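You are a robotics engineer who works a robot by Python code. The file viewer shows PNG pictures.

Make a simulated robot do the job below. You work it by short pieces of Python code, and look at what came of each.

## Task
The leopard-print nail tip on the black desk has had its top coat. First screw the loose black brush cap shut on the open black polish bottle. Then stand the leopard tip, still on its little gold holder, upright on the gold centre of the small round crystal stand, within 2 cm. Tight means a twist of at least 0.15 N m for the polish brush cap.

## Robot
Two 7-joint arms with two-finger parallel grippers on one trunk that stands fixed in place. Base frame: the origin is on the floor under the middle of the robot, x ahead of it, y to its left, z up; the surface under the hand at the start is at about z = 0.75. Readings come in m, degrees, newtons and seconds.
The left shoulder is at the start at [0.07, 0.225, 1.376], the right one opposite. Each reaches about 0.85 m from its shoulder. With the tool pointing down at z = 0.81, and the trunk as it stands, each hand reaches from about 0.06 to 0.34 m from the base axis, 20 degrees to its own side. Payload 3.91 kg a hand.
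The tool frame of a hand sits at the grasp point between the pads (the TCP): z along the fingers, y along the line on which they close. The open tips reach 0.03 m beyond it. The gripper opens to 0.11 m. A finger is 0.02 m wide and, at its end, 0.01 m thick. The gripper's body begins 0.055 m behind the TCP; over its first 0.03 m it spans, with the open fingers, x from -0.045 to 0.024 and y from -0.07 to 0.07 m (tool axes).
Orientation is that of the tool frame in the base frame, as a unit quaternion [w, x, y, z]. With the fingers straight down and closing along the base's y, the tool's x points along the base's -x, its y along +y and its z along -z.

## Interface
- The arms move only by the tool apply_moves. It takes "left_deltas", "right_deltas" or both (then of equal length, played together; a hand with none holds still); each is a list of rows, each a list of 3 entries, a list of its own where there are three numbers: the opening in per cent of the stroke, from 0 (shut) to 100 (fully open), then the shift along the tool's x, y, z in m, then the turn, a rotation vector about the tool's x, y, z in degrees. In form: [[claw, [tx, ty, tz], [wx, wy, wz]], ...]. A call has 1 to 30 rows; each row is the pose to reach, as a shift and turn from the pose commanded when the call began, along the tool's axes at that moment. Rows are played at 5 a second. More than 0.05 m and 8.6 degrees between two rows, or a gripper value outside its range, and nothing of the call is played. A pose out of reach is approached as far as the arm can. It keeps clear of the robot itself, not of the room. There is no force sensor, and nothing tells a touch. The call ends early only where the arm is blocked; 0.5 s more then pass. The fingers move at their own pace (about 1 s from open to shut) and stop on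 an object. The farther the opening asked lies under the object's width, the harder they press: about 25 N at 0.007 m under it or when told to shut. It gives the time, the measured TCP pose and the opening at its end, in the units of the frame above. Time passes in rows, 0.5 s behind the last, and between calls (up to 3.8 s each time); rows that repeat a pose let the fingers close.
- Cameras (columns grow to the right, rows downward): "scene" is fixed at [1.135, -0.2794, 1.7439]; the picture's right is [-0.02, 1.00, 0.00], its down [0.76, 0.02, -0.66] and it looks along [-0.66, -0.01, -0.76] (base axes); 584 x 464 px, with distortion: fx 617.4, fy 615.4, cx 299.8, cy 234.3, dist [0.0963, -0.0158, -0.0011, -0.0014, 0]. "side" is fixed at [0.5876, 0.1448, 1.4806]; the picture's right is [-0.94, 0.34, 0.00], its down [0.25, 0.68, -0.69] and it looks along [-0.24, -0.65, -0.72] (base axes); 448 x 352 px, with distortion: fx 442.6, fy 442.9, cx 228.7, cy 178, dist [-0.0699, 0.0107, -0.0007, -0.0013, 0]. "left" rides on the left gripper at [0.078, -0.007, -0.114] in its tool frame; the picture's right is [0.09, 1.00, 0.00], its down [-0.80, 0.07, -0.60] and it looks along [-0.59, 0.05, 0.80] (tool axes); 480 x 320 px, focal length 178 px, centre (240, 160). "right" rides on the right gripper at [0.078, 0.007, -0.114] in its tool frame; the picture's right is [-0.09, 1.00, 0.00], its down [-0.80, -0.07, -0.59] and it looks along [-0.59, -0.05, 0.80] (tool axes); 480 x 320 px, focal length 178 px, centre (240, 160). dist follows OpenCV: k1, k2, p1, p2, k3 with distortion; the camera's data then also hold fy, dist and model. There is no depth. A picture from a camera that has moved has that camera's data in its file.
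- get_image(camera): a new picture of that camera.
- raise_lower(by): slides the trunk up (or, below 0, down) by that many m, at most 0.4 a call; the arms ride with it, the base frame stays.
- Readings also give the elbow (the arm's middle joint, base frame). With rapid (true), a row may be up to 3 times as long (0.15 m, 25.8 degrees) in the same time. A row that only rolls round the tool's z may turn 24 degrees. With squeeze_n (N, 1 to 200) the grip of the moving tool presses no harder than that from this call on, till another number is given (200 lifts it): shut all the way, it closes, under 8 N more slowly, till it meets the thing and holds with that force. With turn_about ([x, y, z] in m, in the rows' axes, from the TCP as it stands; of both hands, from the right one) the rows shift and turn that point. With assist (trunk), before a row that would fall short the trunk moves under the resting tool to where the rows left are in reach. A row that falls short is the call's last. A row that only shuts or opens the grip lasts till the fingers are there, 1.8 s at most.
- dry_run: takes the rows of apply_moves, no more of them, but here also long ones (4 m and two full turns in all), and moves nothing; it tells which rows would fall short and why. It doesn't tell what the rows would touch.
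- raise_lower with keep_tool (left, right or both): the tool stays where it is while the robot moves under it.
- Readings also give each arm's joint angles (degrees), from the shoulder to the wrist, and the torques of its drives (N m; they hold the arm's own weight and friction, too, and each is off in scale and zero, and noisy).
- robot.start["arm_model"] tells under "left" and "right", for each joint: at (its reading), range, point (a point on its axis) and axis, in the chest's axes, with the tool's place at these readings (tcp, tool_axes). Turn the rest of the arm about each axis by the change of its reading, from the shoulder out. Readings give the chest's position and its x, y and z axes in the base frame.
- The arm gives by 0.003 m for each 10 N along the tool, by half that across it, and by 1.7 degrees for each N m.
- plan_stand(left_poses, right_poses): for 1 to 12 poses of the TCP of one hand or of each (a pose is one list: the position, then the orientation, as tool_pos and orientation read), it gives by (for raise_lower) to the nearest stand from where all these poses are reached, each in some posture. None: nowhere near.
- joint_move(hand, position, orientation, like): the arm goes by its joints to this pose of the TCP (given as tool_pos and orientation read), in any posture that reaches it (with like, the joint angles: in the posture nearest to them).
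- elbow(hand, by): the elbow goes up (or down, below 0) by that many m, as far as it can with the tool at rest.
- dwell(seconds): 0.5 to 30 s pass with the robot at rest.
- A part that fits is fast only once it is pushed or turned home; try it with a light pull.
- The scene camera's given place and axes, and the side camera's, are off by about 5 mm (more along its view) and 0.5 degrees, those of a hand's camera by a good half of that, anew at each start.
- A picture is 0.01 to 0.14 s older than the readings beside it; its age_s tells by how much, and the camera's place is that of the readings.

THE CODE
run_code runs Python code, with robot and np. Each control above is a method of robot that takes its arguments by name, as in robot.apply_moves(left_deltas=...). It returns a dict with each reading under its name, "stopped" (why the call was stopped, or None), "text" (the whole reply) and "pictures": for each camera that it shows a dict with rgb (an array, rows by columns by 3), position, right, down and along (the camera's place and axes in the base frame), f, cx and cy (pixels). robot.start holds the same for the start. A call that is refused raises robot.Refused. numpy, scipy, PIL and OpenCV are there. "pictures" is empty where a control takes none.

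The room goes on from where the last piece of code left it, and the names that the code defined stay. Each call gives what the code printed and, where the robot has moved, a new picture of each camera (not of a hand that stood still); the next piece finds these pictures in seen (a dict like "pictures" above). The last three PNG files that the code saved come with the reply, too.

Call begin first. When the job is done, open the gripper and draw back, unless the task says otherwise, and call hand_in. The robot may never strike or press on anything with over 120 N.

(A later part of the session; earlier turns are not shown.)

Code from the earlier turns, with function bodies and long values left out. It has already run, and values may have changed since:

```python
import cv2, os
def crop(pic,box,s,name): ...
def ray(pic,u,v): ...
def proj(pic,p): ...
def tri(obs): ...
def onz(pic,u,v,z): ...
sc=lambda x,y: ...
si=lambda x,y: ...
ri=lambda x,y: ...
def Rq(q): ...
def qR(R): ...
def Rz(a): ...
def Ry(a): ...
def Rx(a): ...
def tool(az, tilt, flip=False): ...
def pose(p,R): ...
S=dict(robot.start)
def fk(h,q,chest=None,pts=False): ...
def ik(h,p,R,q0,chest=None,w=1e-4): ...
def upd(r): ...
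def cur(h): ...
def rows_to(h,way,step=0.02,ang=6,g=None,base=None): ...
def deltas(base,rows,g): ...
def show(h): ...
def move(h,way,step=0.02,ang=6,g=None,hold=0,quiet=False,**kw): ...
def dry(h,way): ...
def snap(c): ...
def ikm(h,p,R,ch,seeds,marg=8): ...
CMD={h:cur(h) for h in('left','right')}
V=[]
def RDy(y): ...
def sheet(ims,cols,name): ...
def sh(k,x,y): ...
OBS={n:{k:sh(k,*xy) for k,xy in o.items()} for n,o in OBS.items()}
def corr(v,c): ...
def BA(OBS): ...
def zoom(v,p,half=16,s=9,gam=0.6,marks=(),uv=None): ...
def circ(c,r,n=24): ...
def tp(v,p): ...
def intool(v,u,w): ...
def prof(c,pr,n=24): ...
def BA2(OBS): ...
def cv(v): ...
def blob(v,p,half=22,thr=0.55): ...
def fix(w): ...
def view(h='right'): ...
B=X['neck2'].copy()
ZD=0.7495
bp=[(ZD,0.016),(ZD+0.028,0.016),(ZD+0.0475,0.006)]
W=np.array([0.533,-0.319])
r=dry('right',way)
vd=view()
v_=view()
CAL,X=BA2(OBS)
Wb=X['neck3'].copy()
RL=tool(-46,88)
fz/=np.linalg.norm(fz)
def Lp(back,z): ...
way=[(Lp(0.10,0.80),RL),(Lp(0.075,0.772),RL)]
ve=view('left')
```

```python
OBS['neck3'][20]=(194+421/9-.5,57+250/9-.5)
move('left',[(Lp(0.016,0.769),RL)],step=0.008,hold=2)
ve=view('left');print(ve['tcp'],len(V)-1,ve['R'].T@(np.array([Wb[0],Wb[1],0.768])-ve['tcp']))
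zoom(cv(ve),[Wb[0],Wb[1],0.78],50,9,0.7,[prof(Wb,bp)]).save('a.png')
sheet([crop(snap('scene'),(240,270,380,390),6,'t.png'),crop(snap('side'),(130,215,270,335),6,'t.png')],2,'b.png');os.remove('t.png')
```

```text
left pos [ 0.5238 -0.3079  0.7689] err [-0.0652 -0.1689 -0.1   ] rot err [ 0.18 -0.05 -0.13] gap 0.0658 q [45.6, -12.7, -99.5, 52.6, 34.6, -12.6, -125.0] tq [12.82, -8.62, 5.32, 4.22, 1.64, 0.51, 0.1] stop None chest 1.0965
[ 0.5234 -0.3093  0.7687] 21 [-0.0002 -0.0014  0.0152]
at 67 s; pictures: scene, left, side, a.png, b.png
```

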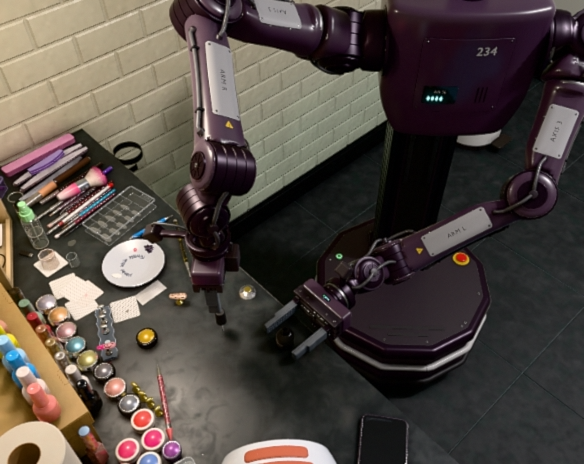

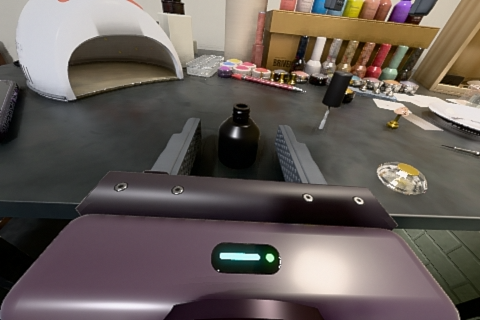

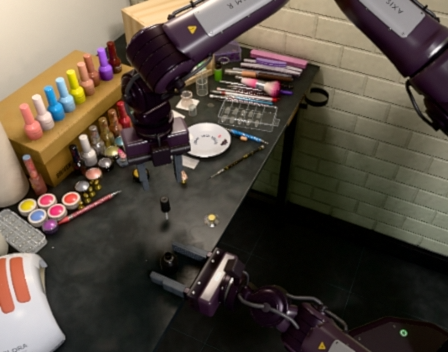

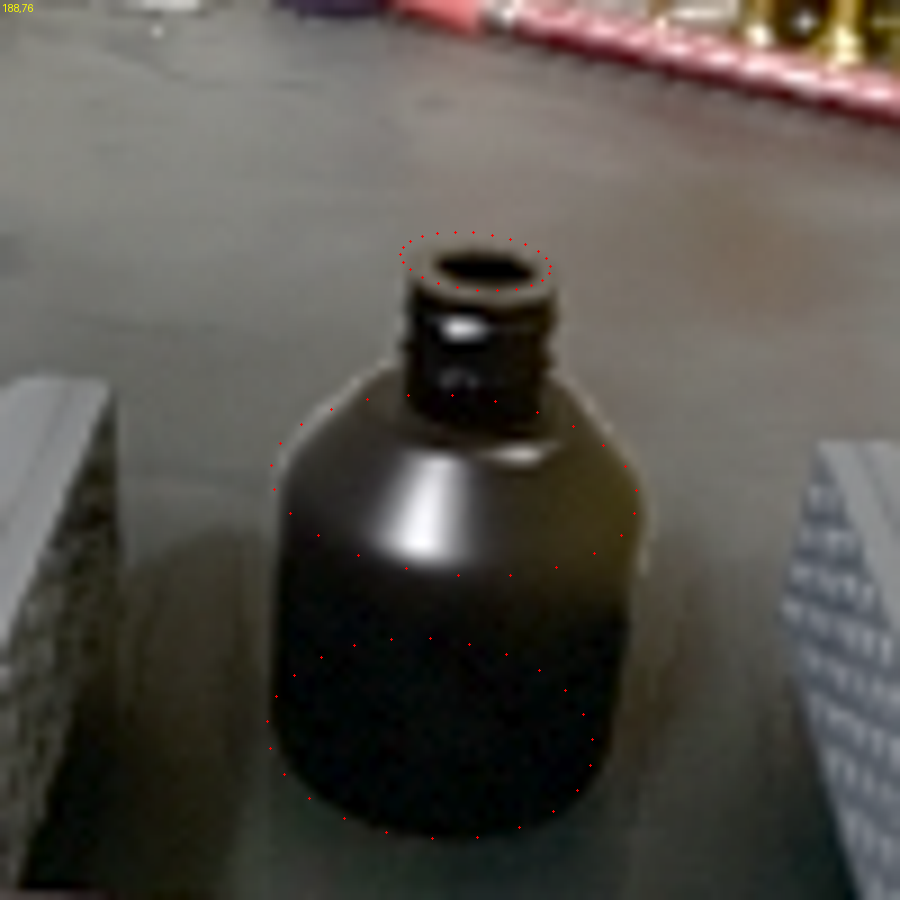

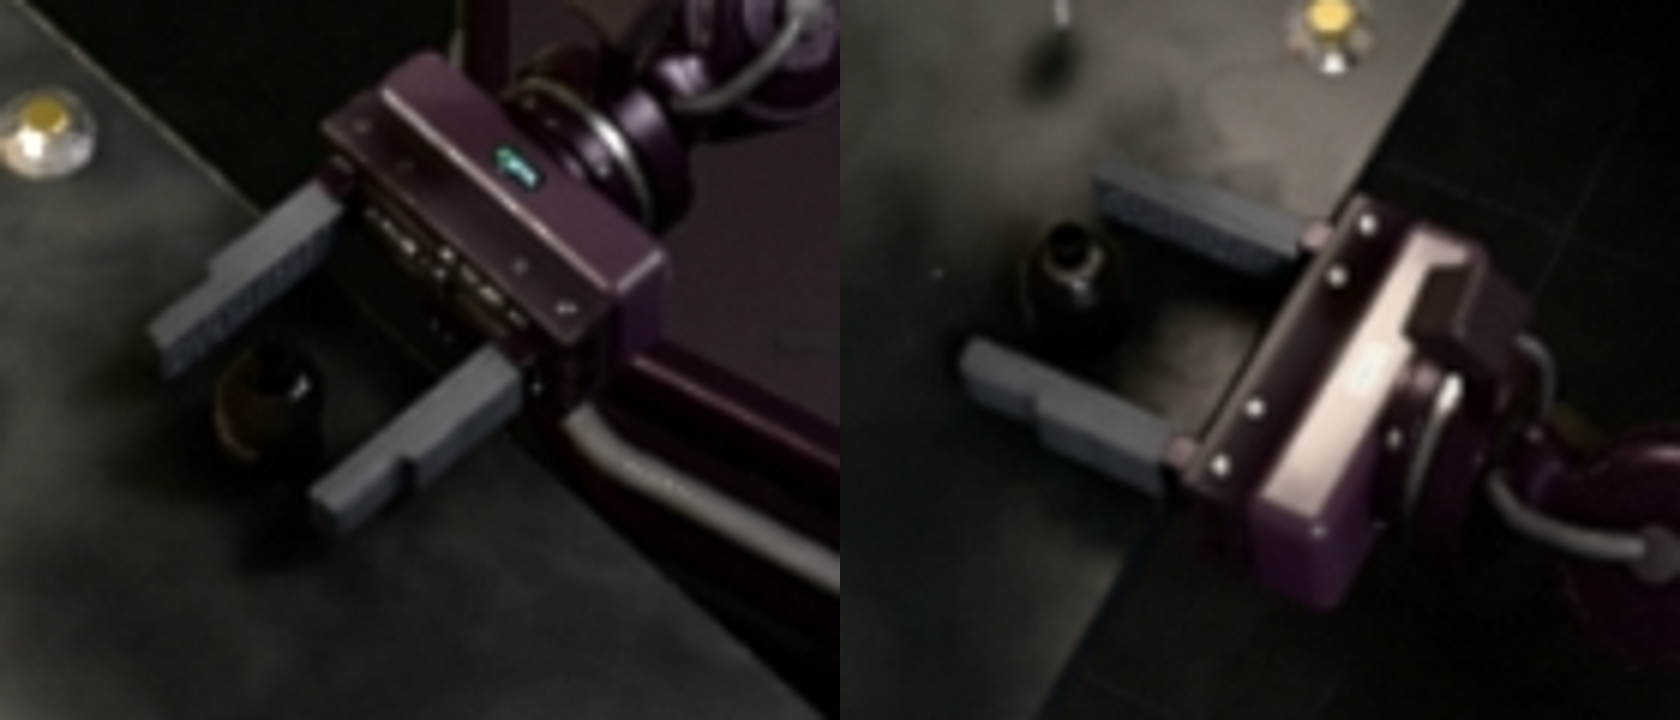

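```python
OBS['neck3'][21]=(188+483/9-.5,76+269/9-.5)
move('left',[CMD['left']],g=33,hold=2)
move('left',[CMD['left']],g=0,hold=6,squeeze_n=7)
move('left',[CMD['left']],g=0,hold=3,squeeze_n=200)
vL=view('left');print(len(V)-1)
C=X['cap'].copy()
move('right',[((C[0],C[1],0.86),RDy(90))],step=0.012,hold=2,g=36)
vr=view();print(len(V)-1,vr['tcp'])
cp=[(C[2],0.0083),(C[2]-0.034,0.009),(ZD,0.002)]
sheet([zoom(cv(vL),[Wb[0],Wb[1],0.78],36,8,0.7,[prof(Wb,bp)]),zoom(cv(vL),[C[0],C[1],0.785],36,8,0.7,[prof(C,cp)]),zoom(cv(vr),[C[0],C[1],0.795],24,12,0.6,[prof(C,cp)])],3,'a.png')
```

```text
left pos [ 0.5238 -0.308   0.7687] err [-0.0652 -0.2689 -0.3   ] rot err [ 0.08 -0.1  -0.03] gap 0.0365 q [45.6, -12.7, -99.5, 52.6, 34.5, -12.7, -125.0] tq [13.43, -8.01, 5.17, 4.32, 1.68, 0.43, 0.08] stop None chest 1.0965
left pos [ 0.5238 -0.308   0.7688] err [-0.0652 -0.2689 -0.2   ] rot err [ 0.25  0.1  -0.13] gap 0.0328 q [45.6, -12.7, -99.4, 52.7, 34.4, -12.8, -125.0] tq [12.83, -7.8, 5.11, 4.08, 1.41, 0.26, 0.09] stop None chest 1.0965
left pos [ 0.5237 -0.308   0.7688] err [-0.1652 -0.2689 -0.2   ] rot err [ 0.2  -0.23 -0.06] gap 0.0318 q [45.6, -12.7, -99.5, 52.5, 34.6, -12.7, -125.1] tq [12.86, -7.54, 5.03, 4.15, 1.37, 0.32, 0.07] stop None chest 1.0965
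22
right pos [ 0.5094 -0.4374  0.8592] err [ 1.0917  1.078  -0.8   ] rot err [ 0.16 -0.   -0.16] gap 0.0409 q [-45.7, 130.3, 24.0, 86.2, -62.3, 28.6, 27.6] tq [16.95, 9.02, 3.7, -2.59, -0.02, -0.17, 0.01] stop None chest 1.0965
23 [ 0.5076 -0.4384  0.8583]
at 72 s; pictures: scene, right, left, side, a.png
```

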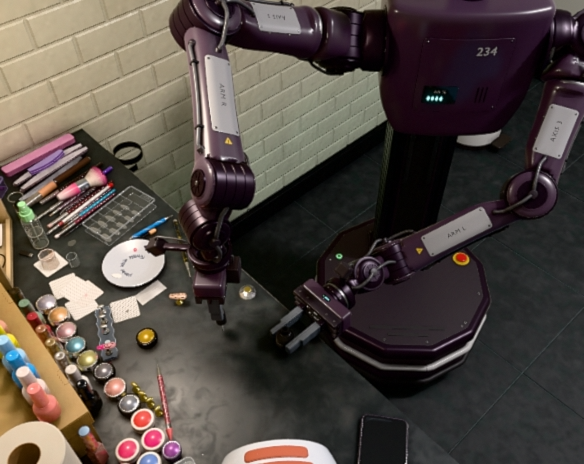

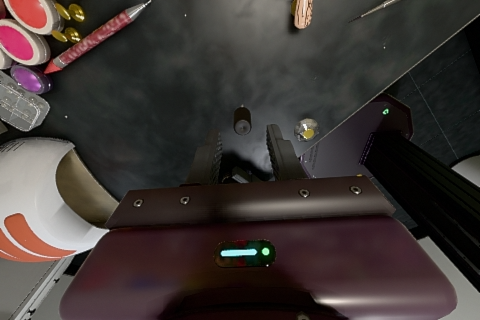

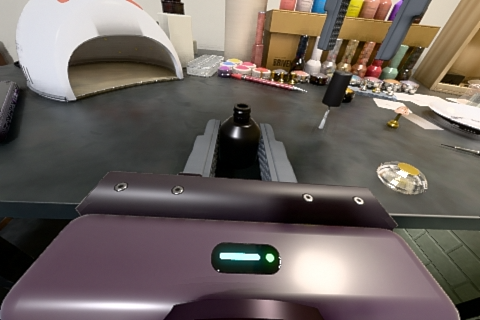

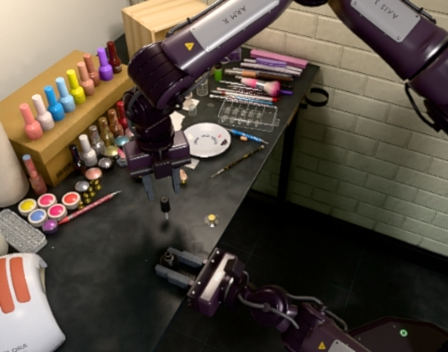

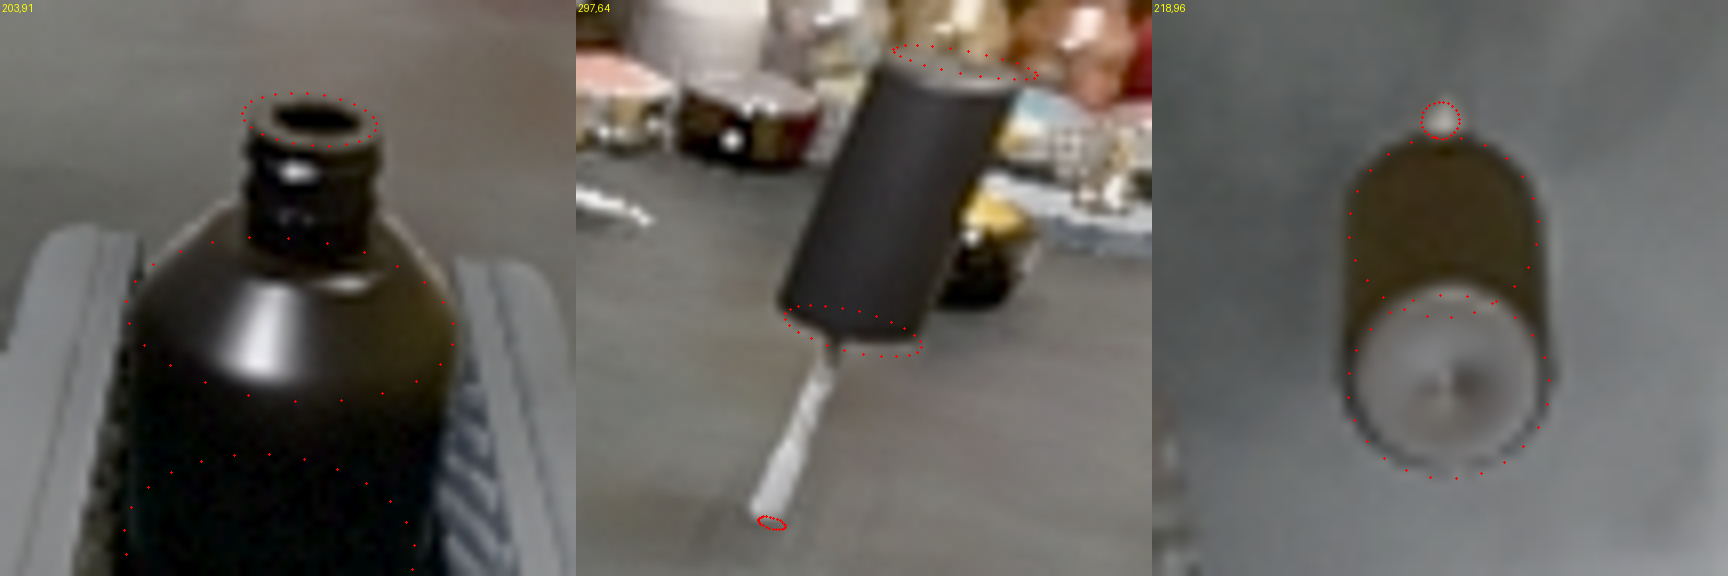

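```python
OBS['cap'][23]=(218+(1447-1152)/12-.5,96+380/12-.5)
OBS['neck3'][22]=(203+315/8-.5,91+120/8-.5)
move('right',[((C[0],C[1]-0.0003,0.8175),RDy(90))],step=0.007,hold=3,g=32)
vr=view();vL=view('left');print(len(V)-2,vr['tcp'],vr['R'].T@(C-vr['tcp']))
cp=[(0.8128,0.0085),(0.7815,0.0092),(0.7505,0.002)]
ax=[tp(vr,(0,0,z)) for z in np.arange(0,0.07,0.005)]
sheet([zoom(cv(vL),[C[0],C[1],0.79],40,9,0.7,[prof(C,cp),ax]),zoom(cv(vr),[C[0],C[1],0.795],36,10,0.6,[prof(C,cp),ax])],3,'a.png')
```

```text
right pos [ 0.5074 -0.4378  0.8176] err [-0.9083  0.978   0.1   ] rot err [-0.24 -0.4   0.08] gap 0.0349 q [-51.0, 129.7, 24.3, 86.1, -57.3, 25.1, 29.4] tq [16.95, 8.32, 3.77, -2.54, -0.06, -0.08, -0.01] stop None chest 1.0965
24 [ 0.5077 -0.4384  0.817 ] [ 0.0001 -0.0006  0.0035]
at 74 s; pictures: scene, right, side
```

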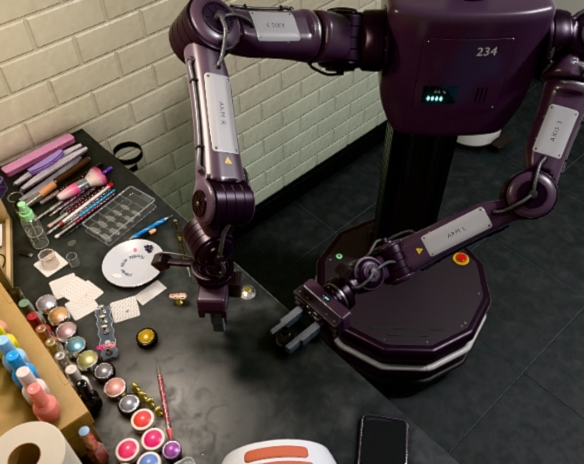

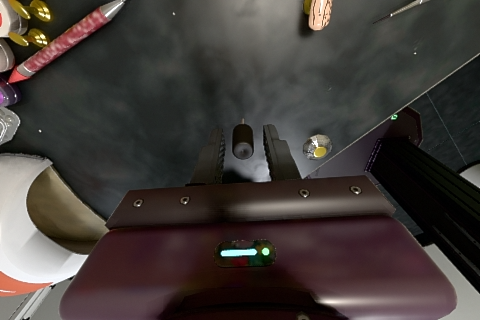

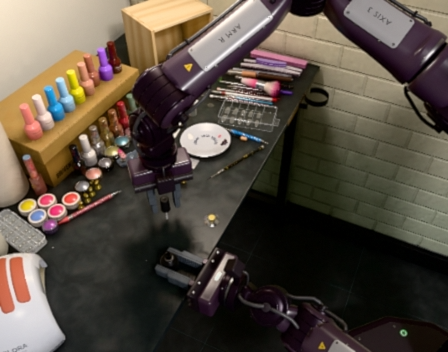

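```python
sheet([zoom(cv(vL),[C[0],C[1],0.79],40,9,0.7,[prof(C,cp),ax]),zoom(cv(vr),[C[0],C[1],0.795],36,10,0.6,[prof(C,cp),ax])],2,'d.png')
```

```text
at 74 s; pictures: d.png
```

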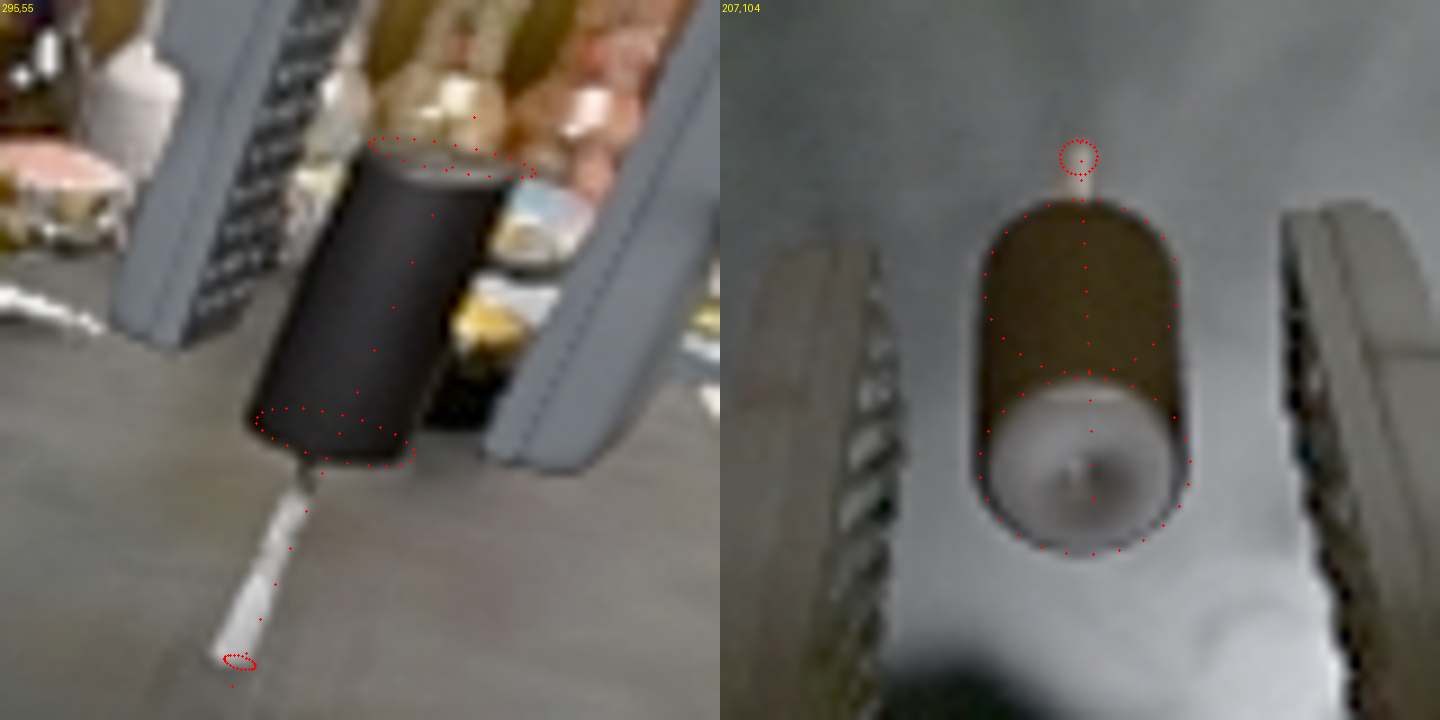

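```python
pc=CMD['right'][0]+[0.0009,0,0]
move('right',[(pc,RDy(90))],hold=2,g=22)
move('right',[(pc,RDy(90))],hold=7,g=0,squeeze_n=5)
move('right',[(pc,RDy(90))],hold=3,g=0,squeeze_n=200)
vr0=view()
move('right',[(pc+[0,0,0.02],RDy(90))],step=0.005,hold=2)
vr=view();vL=view('left');print(len(V)-2,vr['tcp'])
def capm(v,off=(0,0,0.0045)):
    return [np.array([tp(v,(off[0]+r*np.cos(t),off[1]+r*np.sin(t),off[2]+z)) for t in np.linspace(0,2*np.pi,20,endpoint=False)]) for z,r in((0,0.0085),(0.0313,0.0092),(0.0623,0.002))]
sheet([zoom(cv(vL),tp(vr,(0,0,0.03)),40,9,0.7,capm(vr)),zoom(cv(vr),tp(vr,(0,0,0.025)),36,10,0.6,capm(vr))],2,'a.png')
```

```text
right pos [ 0.5097 -0.4383  0.8171] err [ 0.4917  0.478  -0.4   ] rot err [-0.16 -0.32  0.  ] gap 0.0237 q [-51.3, 129.9, 24.3, 85.6, -57.2, 25.6, 29.2] tq [16.8, 8.49, 3.9, -2.39, -0.08, -0.13, 0.0] stop None chest 1.0965
right pos [ 0.5099 -0.438   0.8167] err [ 0.6917  0.778  -0.8   ] rot err [ 0.08 -0.08  0.  ] gap 0.0186 q [-51.5, 130.0, 24.3, 85.4, -57.2, 25.9, 29.2] tq [16.61, 8.64, 3.63, -2.55, -0.09, -0.13, -0.03] stop None chest 1.0965
right pos [ 0.509  -0.4388  0.8168] err [-0.2083 -0.022  -0.7   ] rot err [-0.32  0.    0.  ] gap 0.018 q [-51.5, 130.3, 24.3, 85.5, -57.4, 25.6, 29.4] tq [16.66, 8.76, 3.77, -2.51, -0.05, -0.09, -0.02] stop None chest 1.0965
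right pos [ 0.5092 -0.4393  0.8361] err [-0.0083 -0.522  -1.4   ] rot err [-0.32  0.    0.  ] gap 0.018 q [-48.9, 129.8, 25.1, 85.6, -60.9, 26.5, 27.8] tq [16.72, 9.58, 3.71, -2.62, -0.04, -0.09, -0.04] stop None chest 1.0941
27 [ 0.509  -0.4402  0.8346]
at 80 s; pictures: scene, right, side, a.png
```

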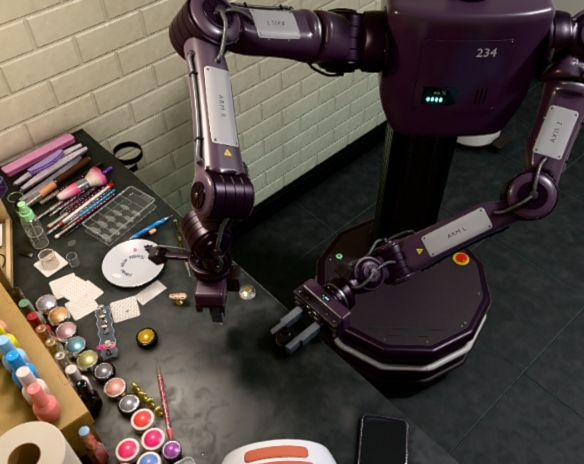

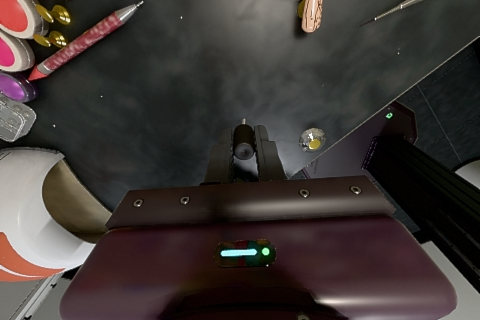

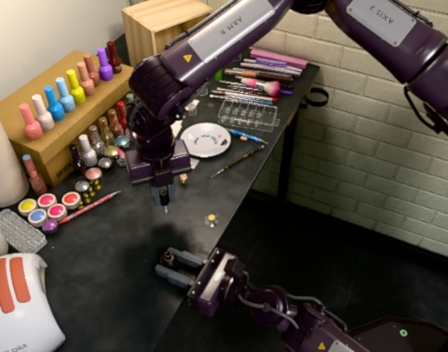

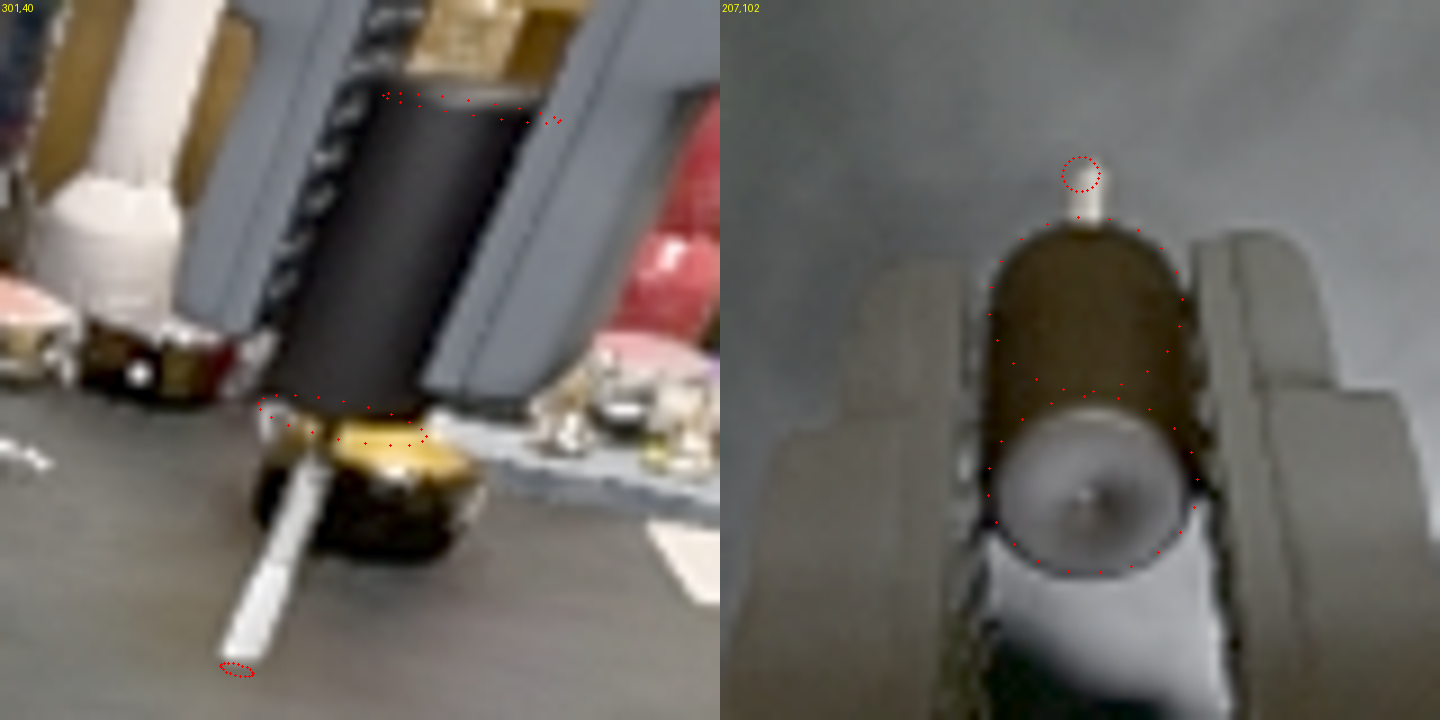

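```python
CAL,X=BA2(OBS);Wb=X['neck3'].copy()
zt=0.881
way=[((pc[0],pc[1],zt),RDy(90)),((Wb[0],Wb[1],zt),RDy(134))]
dry('right',way+[((Wb[0],Wb[1],zt),RDy(224)),((Wb[0],Wb[1],zt),RDy(295)),((Wb[0],Wb[1],0.822),RDy(295)),((Wb[0],Wb[1],0.822),RDy(150)),((Wb[0],Wb[1],0.822),RDy(0))])
move('right',way,step=0.012,ang=7,hold=2)
SV=[]
for y in(134,224):
    move('right',[((Wb[0],Wb[1],zt),RDy(y))],ang=8,hold=3)
    SV.append((view(),view('left')))
ims=[]
for vr,vL in SV:
    ims+=[zoom(cv(vL),Wb+[0,0,0.018],36,9,0.7,capm(vr)+[circ(Wb,0.006)]),zoom(cv(vr),Wb+[0,0,0.018],27,12,0.6,capm(vr)+[circ(Wb,0.006)])]
sheet(ims,2,'a.png');print(len(V))
```

```text
cam [ 0.3653 -3.4934 -1.3249] [-0.1953  0.2119 -0.0433] sd [0.49 0.41 0.53]
cam [-4.9986 -0.5167  2.9847] [-0.6806 -0.3498 -0.2691] sd [0.5  0.52 0.65]
pad [0.0094 0.0284] rms px 0.4329133103191773 max 1.1891399856855287
stand [ 0.4245 -0.3994  0.7675] [0.37 0.39 1.25]
cap [ 0.5083 -0.4385  0.8132] [0.15 0.17 0.48]
neck [ 0.5621 -0.4567  0.7982] [0.31 0.25 0.61]
sp1 [ 0.5564 -0.5333  0.7493] [0.64 0.65 1.92]
sp3 [ 0.4205 -0.4629  0.7506] [0.4  0.3  1.57]
pink [ 0.5847 -0.5456  0.7546] [0.36 0.35 0.77]
neck2 [ 0.5228 -0.5161  0.7973] [0.26 0.31 0.76]
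neck3 [ 0.5349 -0.3192  0.7969] [0.26 0.35 0.26]
right hand would fall short: row 8, 9, 10, 11 (row 8: joint 1, 5, 7 at its end (1 is at the shoulder); short by 0.001 m and 41.0 degrees; another posture of the arm reaches the last pose; with assist the robot looks for a place from which the rows are in reach)
right pos [ 0.5361 -0.3185  0.879 ] err [ 1.2344  0.7471 -2.    ] rot err [-0.11  0.04 -0.26] gap 0.018 q [-48.1, 142.8, 31.5, 90.7, -59.7, 31.5, 1.4] tq [18.18, 4.91, 3.57, -3.01, 0.06, -0.12, 0.05] stop None chest 1.0961
right pos [ 0.5362 -0.3186  0.879 ] err [ 1.3344  0.6471 -2.    ] rot err [-0.11  0.04 -0.31] gap 0.018 q [-48.0, 142.8, 31.5, 90.7, -59.7, 31.4, 1.5] tq [17.95, 5.56, 3.75, -3.03, -0.1, -0.13, -0.03] stop None chest 1.0961
right pos [ 0.5364 -0.3192  0.8795] err [ 1.5344  0.0471 -1.5   ] rot err [ 0.11  0.04 -0.46] gap 0.018 q [-48.9, 141.7, 33.8, 90.2, -61.9, 30.8, -89.6] tq [17.87, 6.07, 3.86, -2.87, -0.01, -0.08, 0.06] stop None chest 1.0948
33
at 88 s; pictures: scene, right, side, a.png
```

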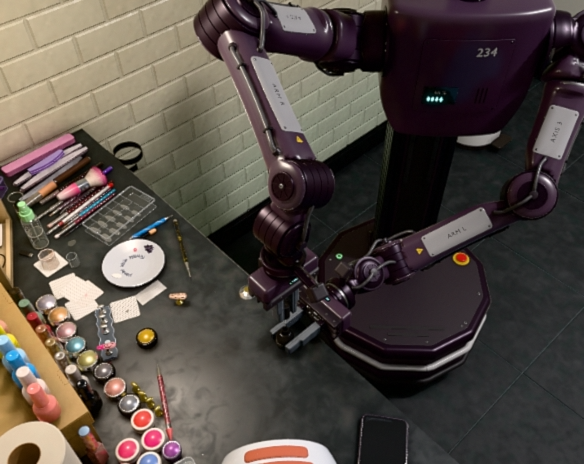

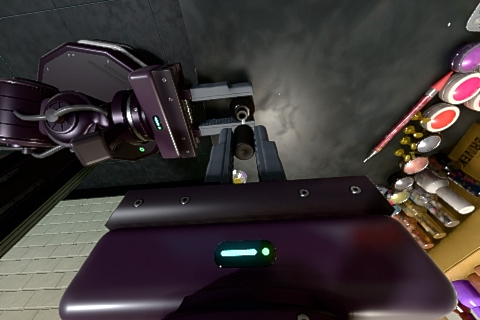

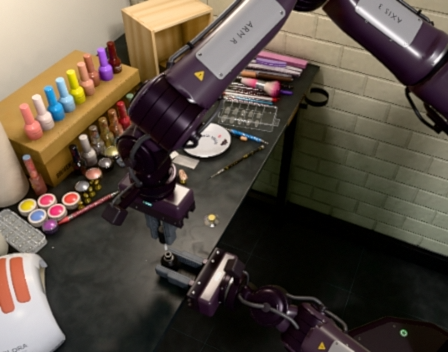

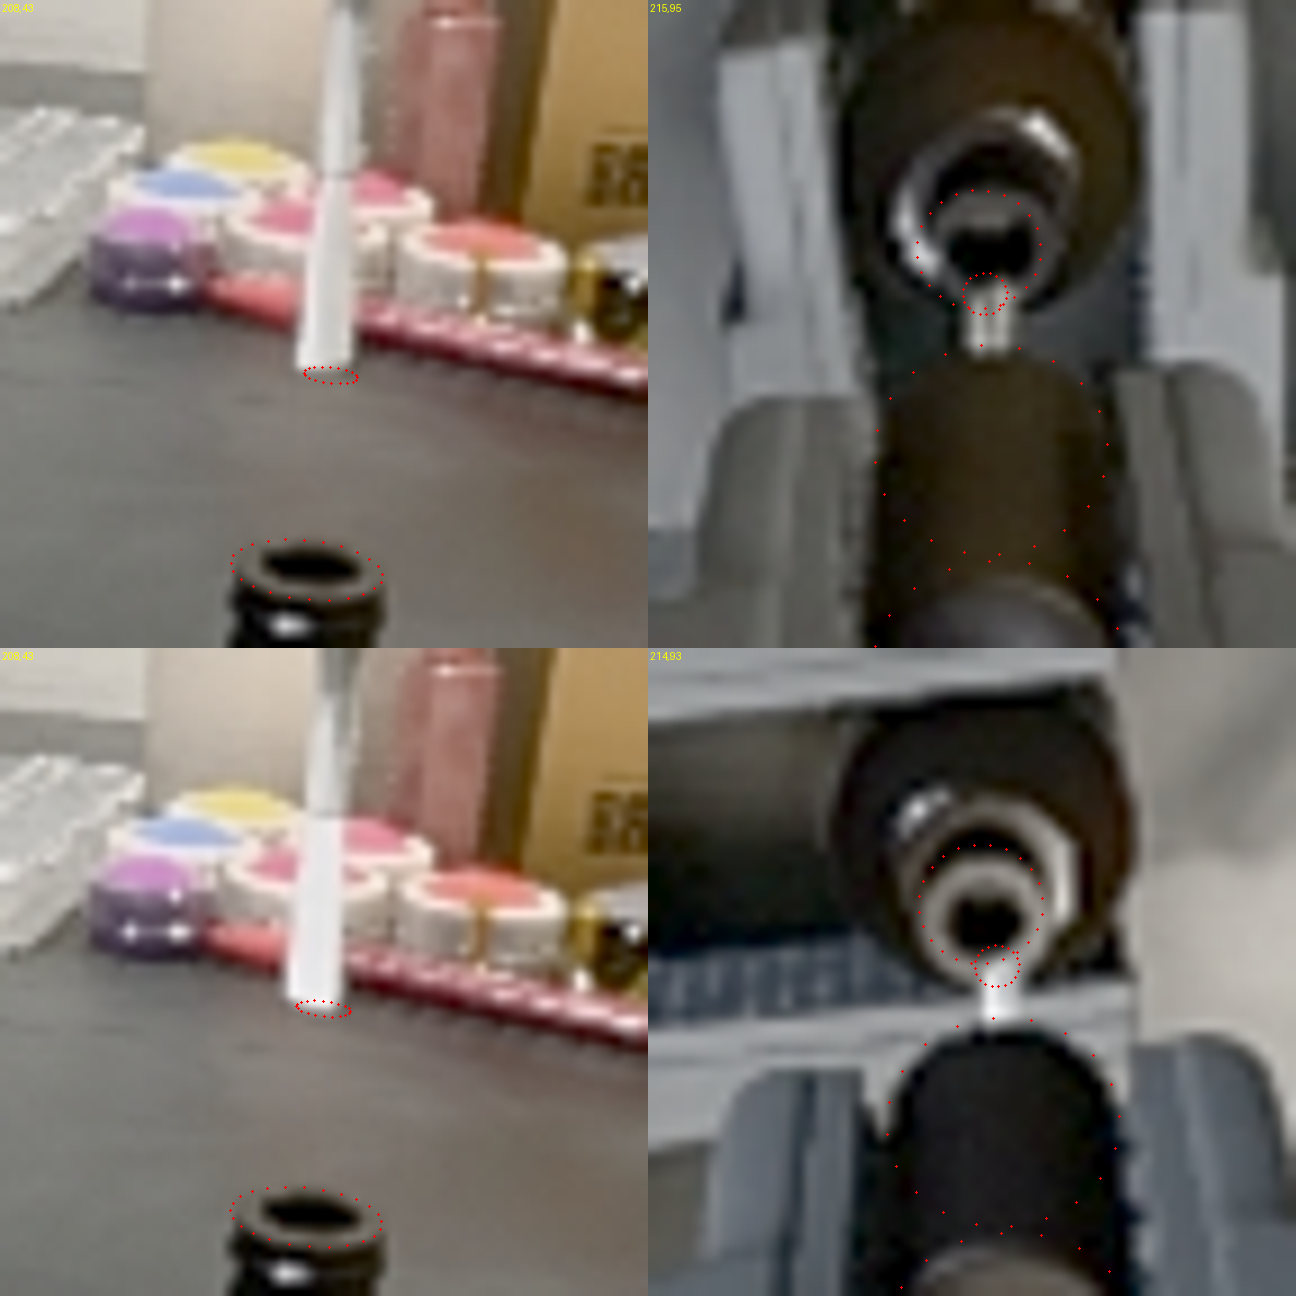

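```python
pa=np.array([Wb[0]-0.0016,Wb[1]+0.0002,0.8685])
move('right',[(pa,RDy(224))],step=0.004,hold=3)
def two(zc=0.008,half=24,name='a.png',extra=()):
    vr,vL=view(),view('left');axis=[Wb+[0,0,z] for z in np.arange(0,0.045,0.003)]
    sheet([zoom(cv(vL),Wb+[0,0,zc],half,720//(2*half),0.7,[axis,circ(Wb,0.006)]),zoom(cv(vr),Wb+[0,0,zc],half,720//(2*half),0.6,[axis,circ(Wb,0.006)])],2,name)
    print('cam tcp',vr['tcp'],'left',vL['tcp']);return vr,vL
vr,vL=two()
```

```text
right pos [ 0.5335 -0.3204  0.8671] err [ 0.2344 -1.3529 -1.4   ] rot err [ 0.11  0.04 -0.46] gap 0.018 q [-50.1, 141.2, 33.5, 90.8, -60.6, 29.5, -88.9] tq [18.16, 5.42, 3.86, -2.9, -0.09, -0.1, -0.03] stop None chest 1.0948
cam tcp [ 0.5325 -0.3211  0.8667] left [ 0.5247 -0.3098  0.7687]
at 89 s; pictures: scene, right, side, a.png
```

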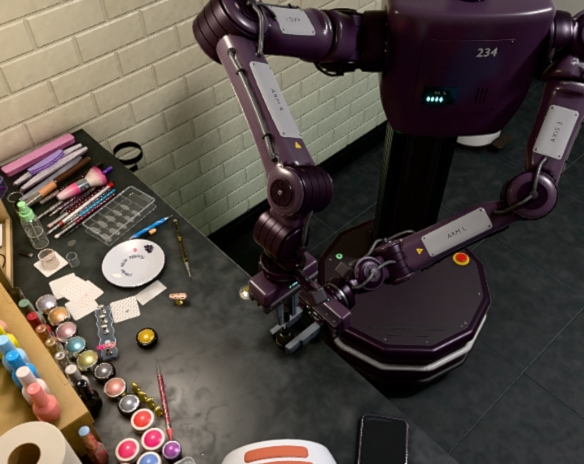

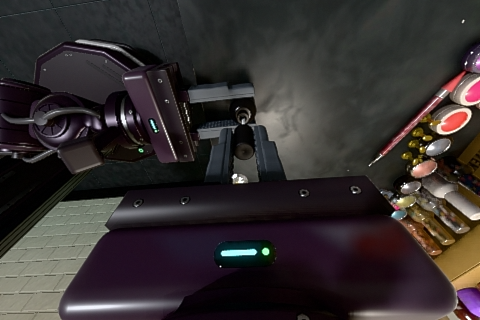

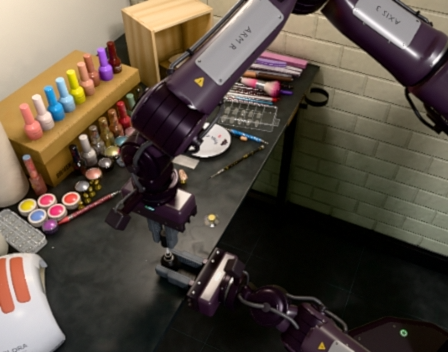

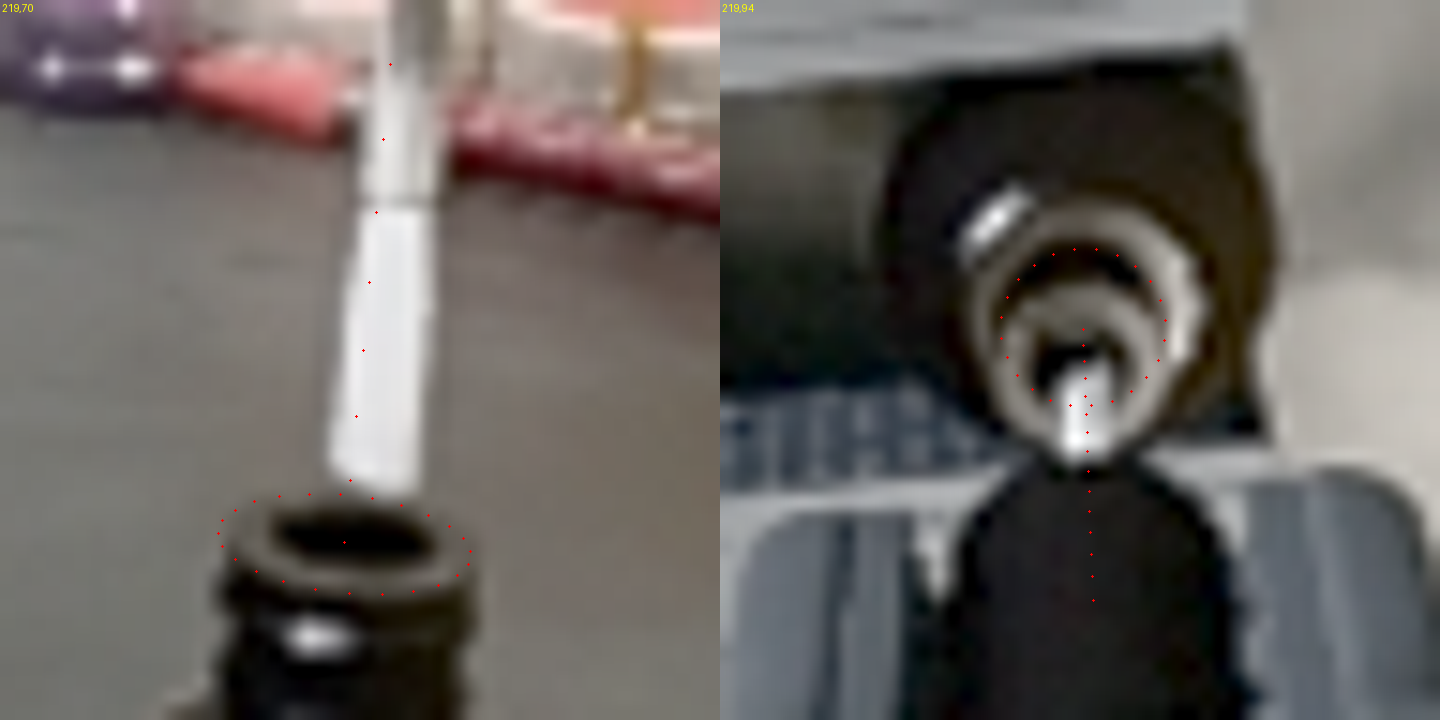

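```python
pa=pa+[0.0005,0.0005,0]
move('right',[(pa,RDy(224)),(pa-[0,0,0.012],RDy(224))],step=0.002,hold=2)
vr,vL=two(0.012,30)
```

```text
right pos [ 0.5359 -0.3195  0.8548] err [ 2.1344 -0.9529 -1.7   ] rot err [ 0.11  0.04 -0.46] gap 0.018 q [-51.7, 141.4, 33.3, 90.4, -59.2, 28.6, -88.4] tq [18.12, 5.09, 3.82, -2.78, 0.01, -0.11, -0.01] stop None chest 1.0948
cam tcp [ 0.5347 -0.3194  0.8547] left [ 0.5247 -0.3098  0.7687]
at 91 s; pictures: scene, right, side, a.png
```

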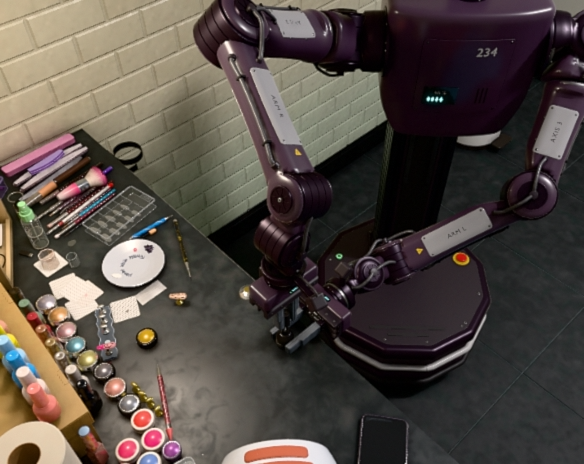

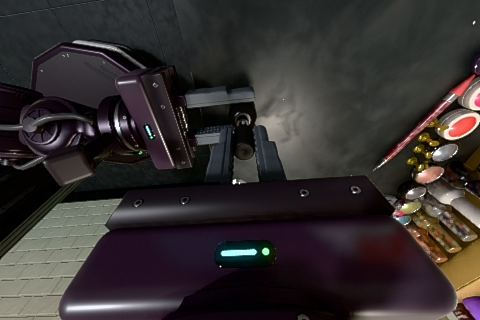

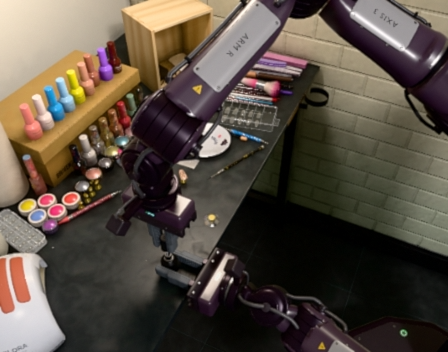

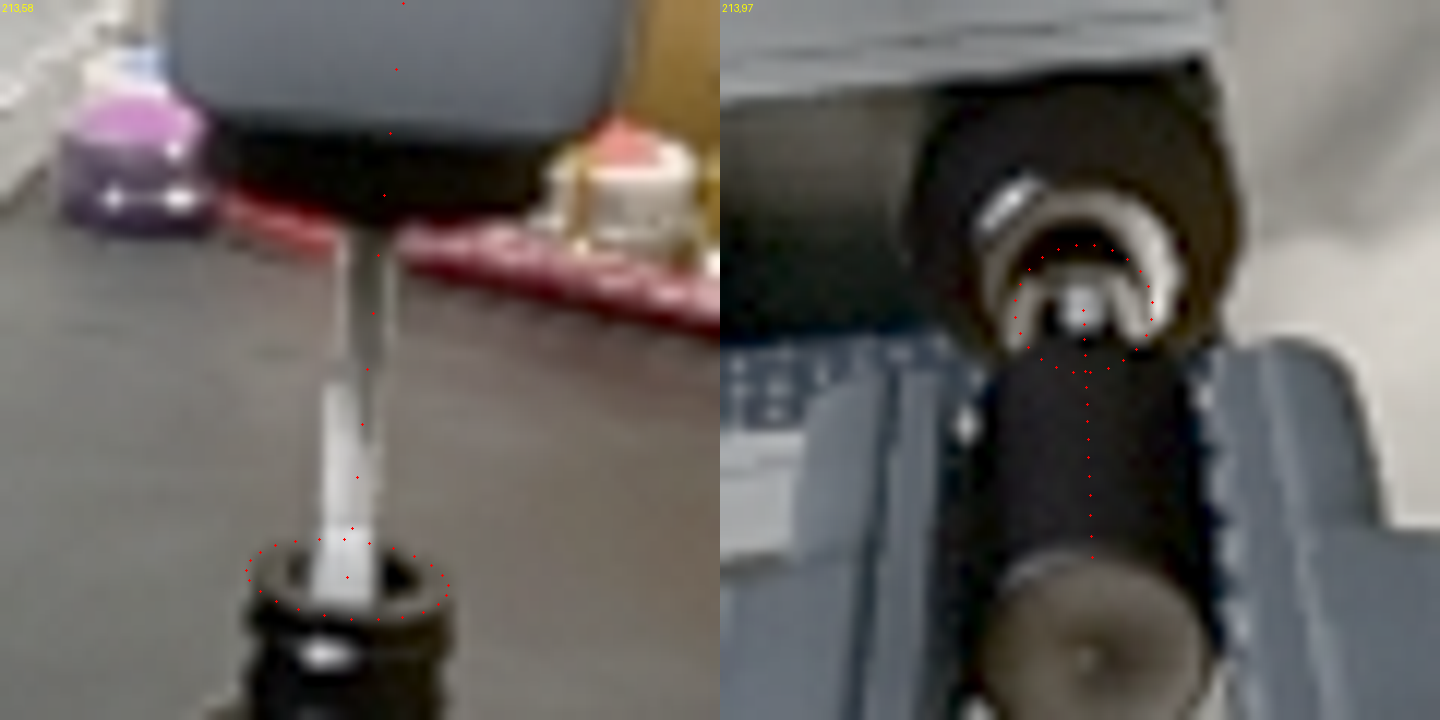

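```python
pa=np.array([pa[0]-0.0002,pa[1]-0.0002,0.8565])
move('right',[(pa,RDy(298))],ang=6,hold=1)
pa[2]=0.837
move('right',[(pa,RDy(298))],step=0.003,hold=2)
vr,vL=two(0.004,36);show('left')
```

```text
right pos [ 0.534  -0.3201  0.8555] err [ 0.4344 -1.3529 -1.    ] rot err [ 0.16  0.04 -0.16] gap 0.018 q [-48.4, 144.9, 26.6, 91.9, -52.5, 31.6, -159.3] tq [18.61, 5.84, 3.54, -3.23, -0.04, -0.01, 0.05] stop None chest 1.0952
right pos [ 0.5339 -0.3201  0.8358] err [ 0.3344 -1.3529 -1.2   ] rot err [ 0.06  0.1  -0.1 ] gap 0.018 q [-51.6, 144.2, 27.8, 91.2, -52.0, 29.3, -159.2] tq [18.08, 4.42, 3.47, -2.7, 0.07, -0.16, 0.05] stop None chest 1.0961
cam tcp [ 0.5342 -0.3209  0.8354] left [ 0.5249 -0.3098  0.7687]
left pos [ 0.5237 -0.308   0.7688] err [-0.1652 -0.2689 -0.2   ] rot err [ 0.3  -0.19 -0.17] gap 0.0318 q [45.7, -12.8, -99.5, 52.6, 34.6, -12.8, -125.2] tq [12.7, -8.24, 5.07, 4.04, 1.38, 0.25, 0.07] stop None chest 1.0961
at 96 s; pictures: scene, right, side, a.png
```

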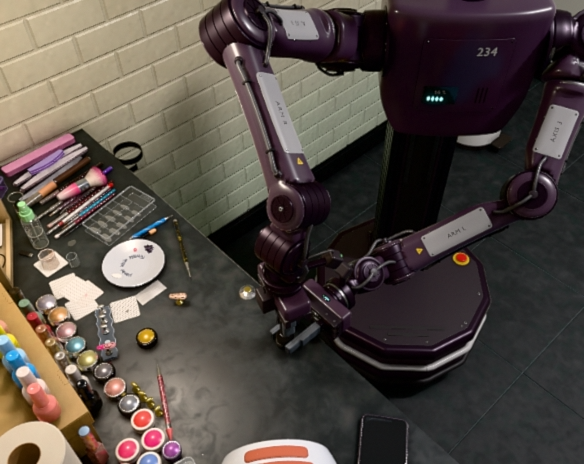

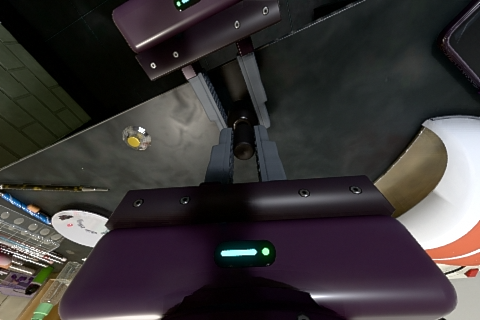

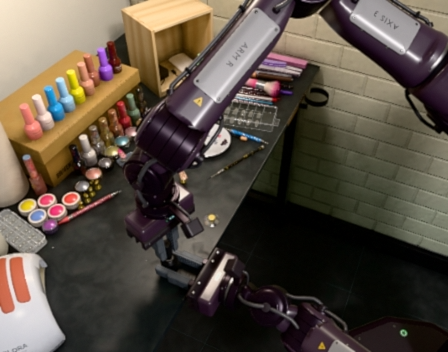

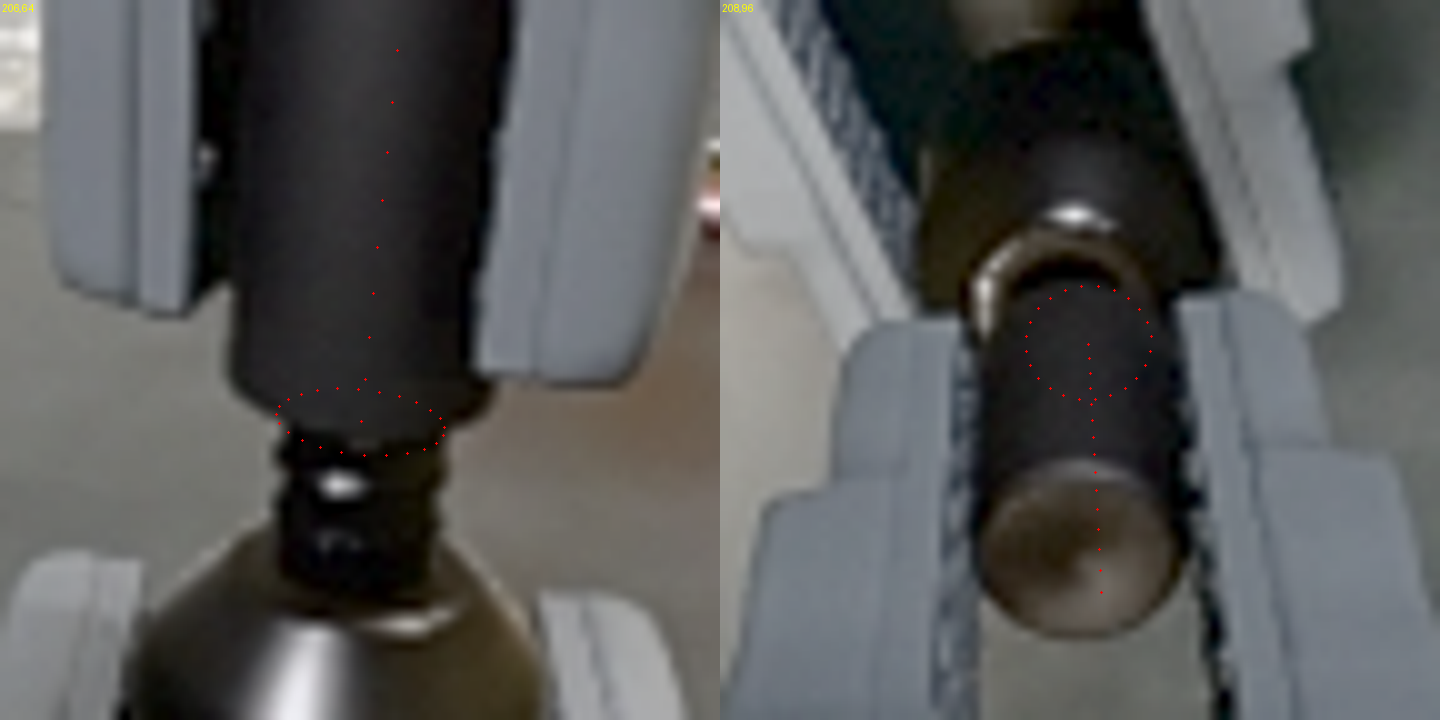

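```python
ims=[]
def lz(vL): return zoom(cv(vL),None,30,6,0.6,uv=(241,115))
for z in(0.834,0.832,0.830,0.828,0.826):
    pa[2]=z
    move('right',[(pa,RDy(298))],step=0.002,hold=2)
    vL=view('left');vr=view();print(z,vr['tcp']);ims.append(lz(vL))
    if S['right_tool_pos'][2]-z>0.0012: break
sheet(ims,3,'a.png')
```

```text
right pos [ 0.5349 -0.3202  0.8338] err [ 1.3344 -1.4529 -0.2   ] rot err [ 0.06  0.1  -0.1 ] gap 0.018 q [-51.9, 144.2, 27.8, 91.2, -51.8, 29.1, -159.1] tq [17.84, 5.33, 3.44, -2.82, -0.03, -0.07, -0.04] stop None chest 1.0962
0.834 [ 0.5353 -0.3195  0.8327]
right pos [ 0.535  -0.3201  0.8337] err [ 1.4344 -1.3529  1.7   ] rot err [ 0.   0.  -0.1] gap 0.018 q [-52.0, 144.3, 27.8, 91.1, -51.8, 29.2, -159.1] tq [16.21, 5.31, 3.16, -2.45, 0.27, -0.1, 0.0] stop None chest 1.0962
0.832 [ 0.5354 -0.3193  0.8327]
at 98 s; pictures: scene, side, a.png
```

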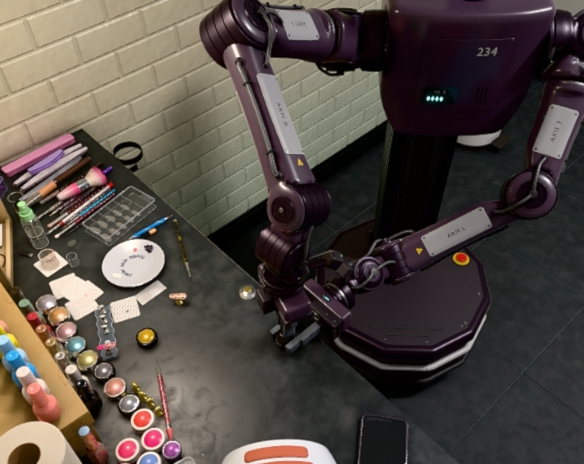

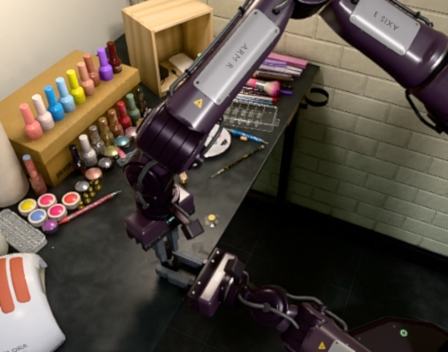

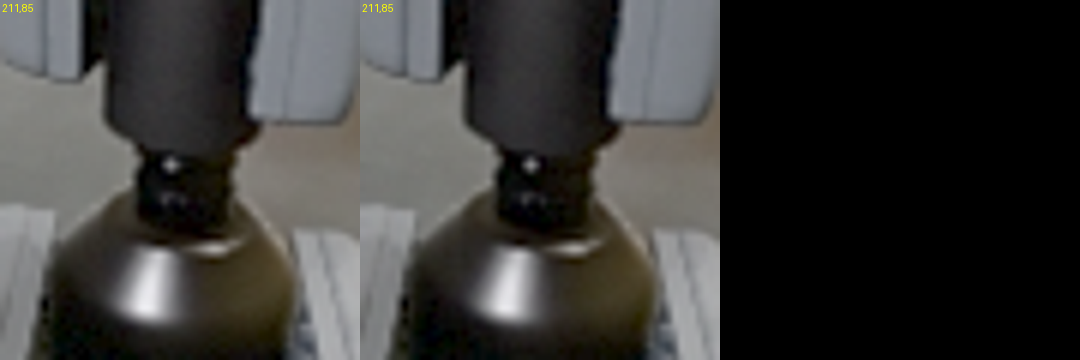

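```python
vr,vL=two(0.0,24)
```

```text
cam tcp [ 0.5354 -0.3193  0.8327] left [ 0.5248 -0.3097  0.7686]
at 98 s; pictures: a.png
```

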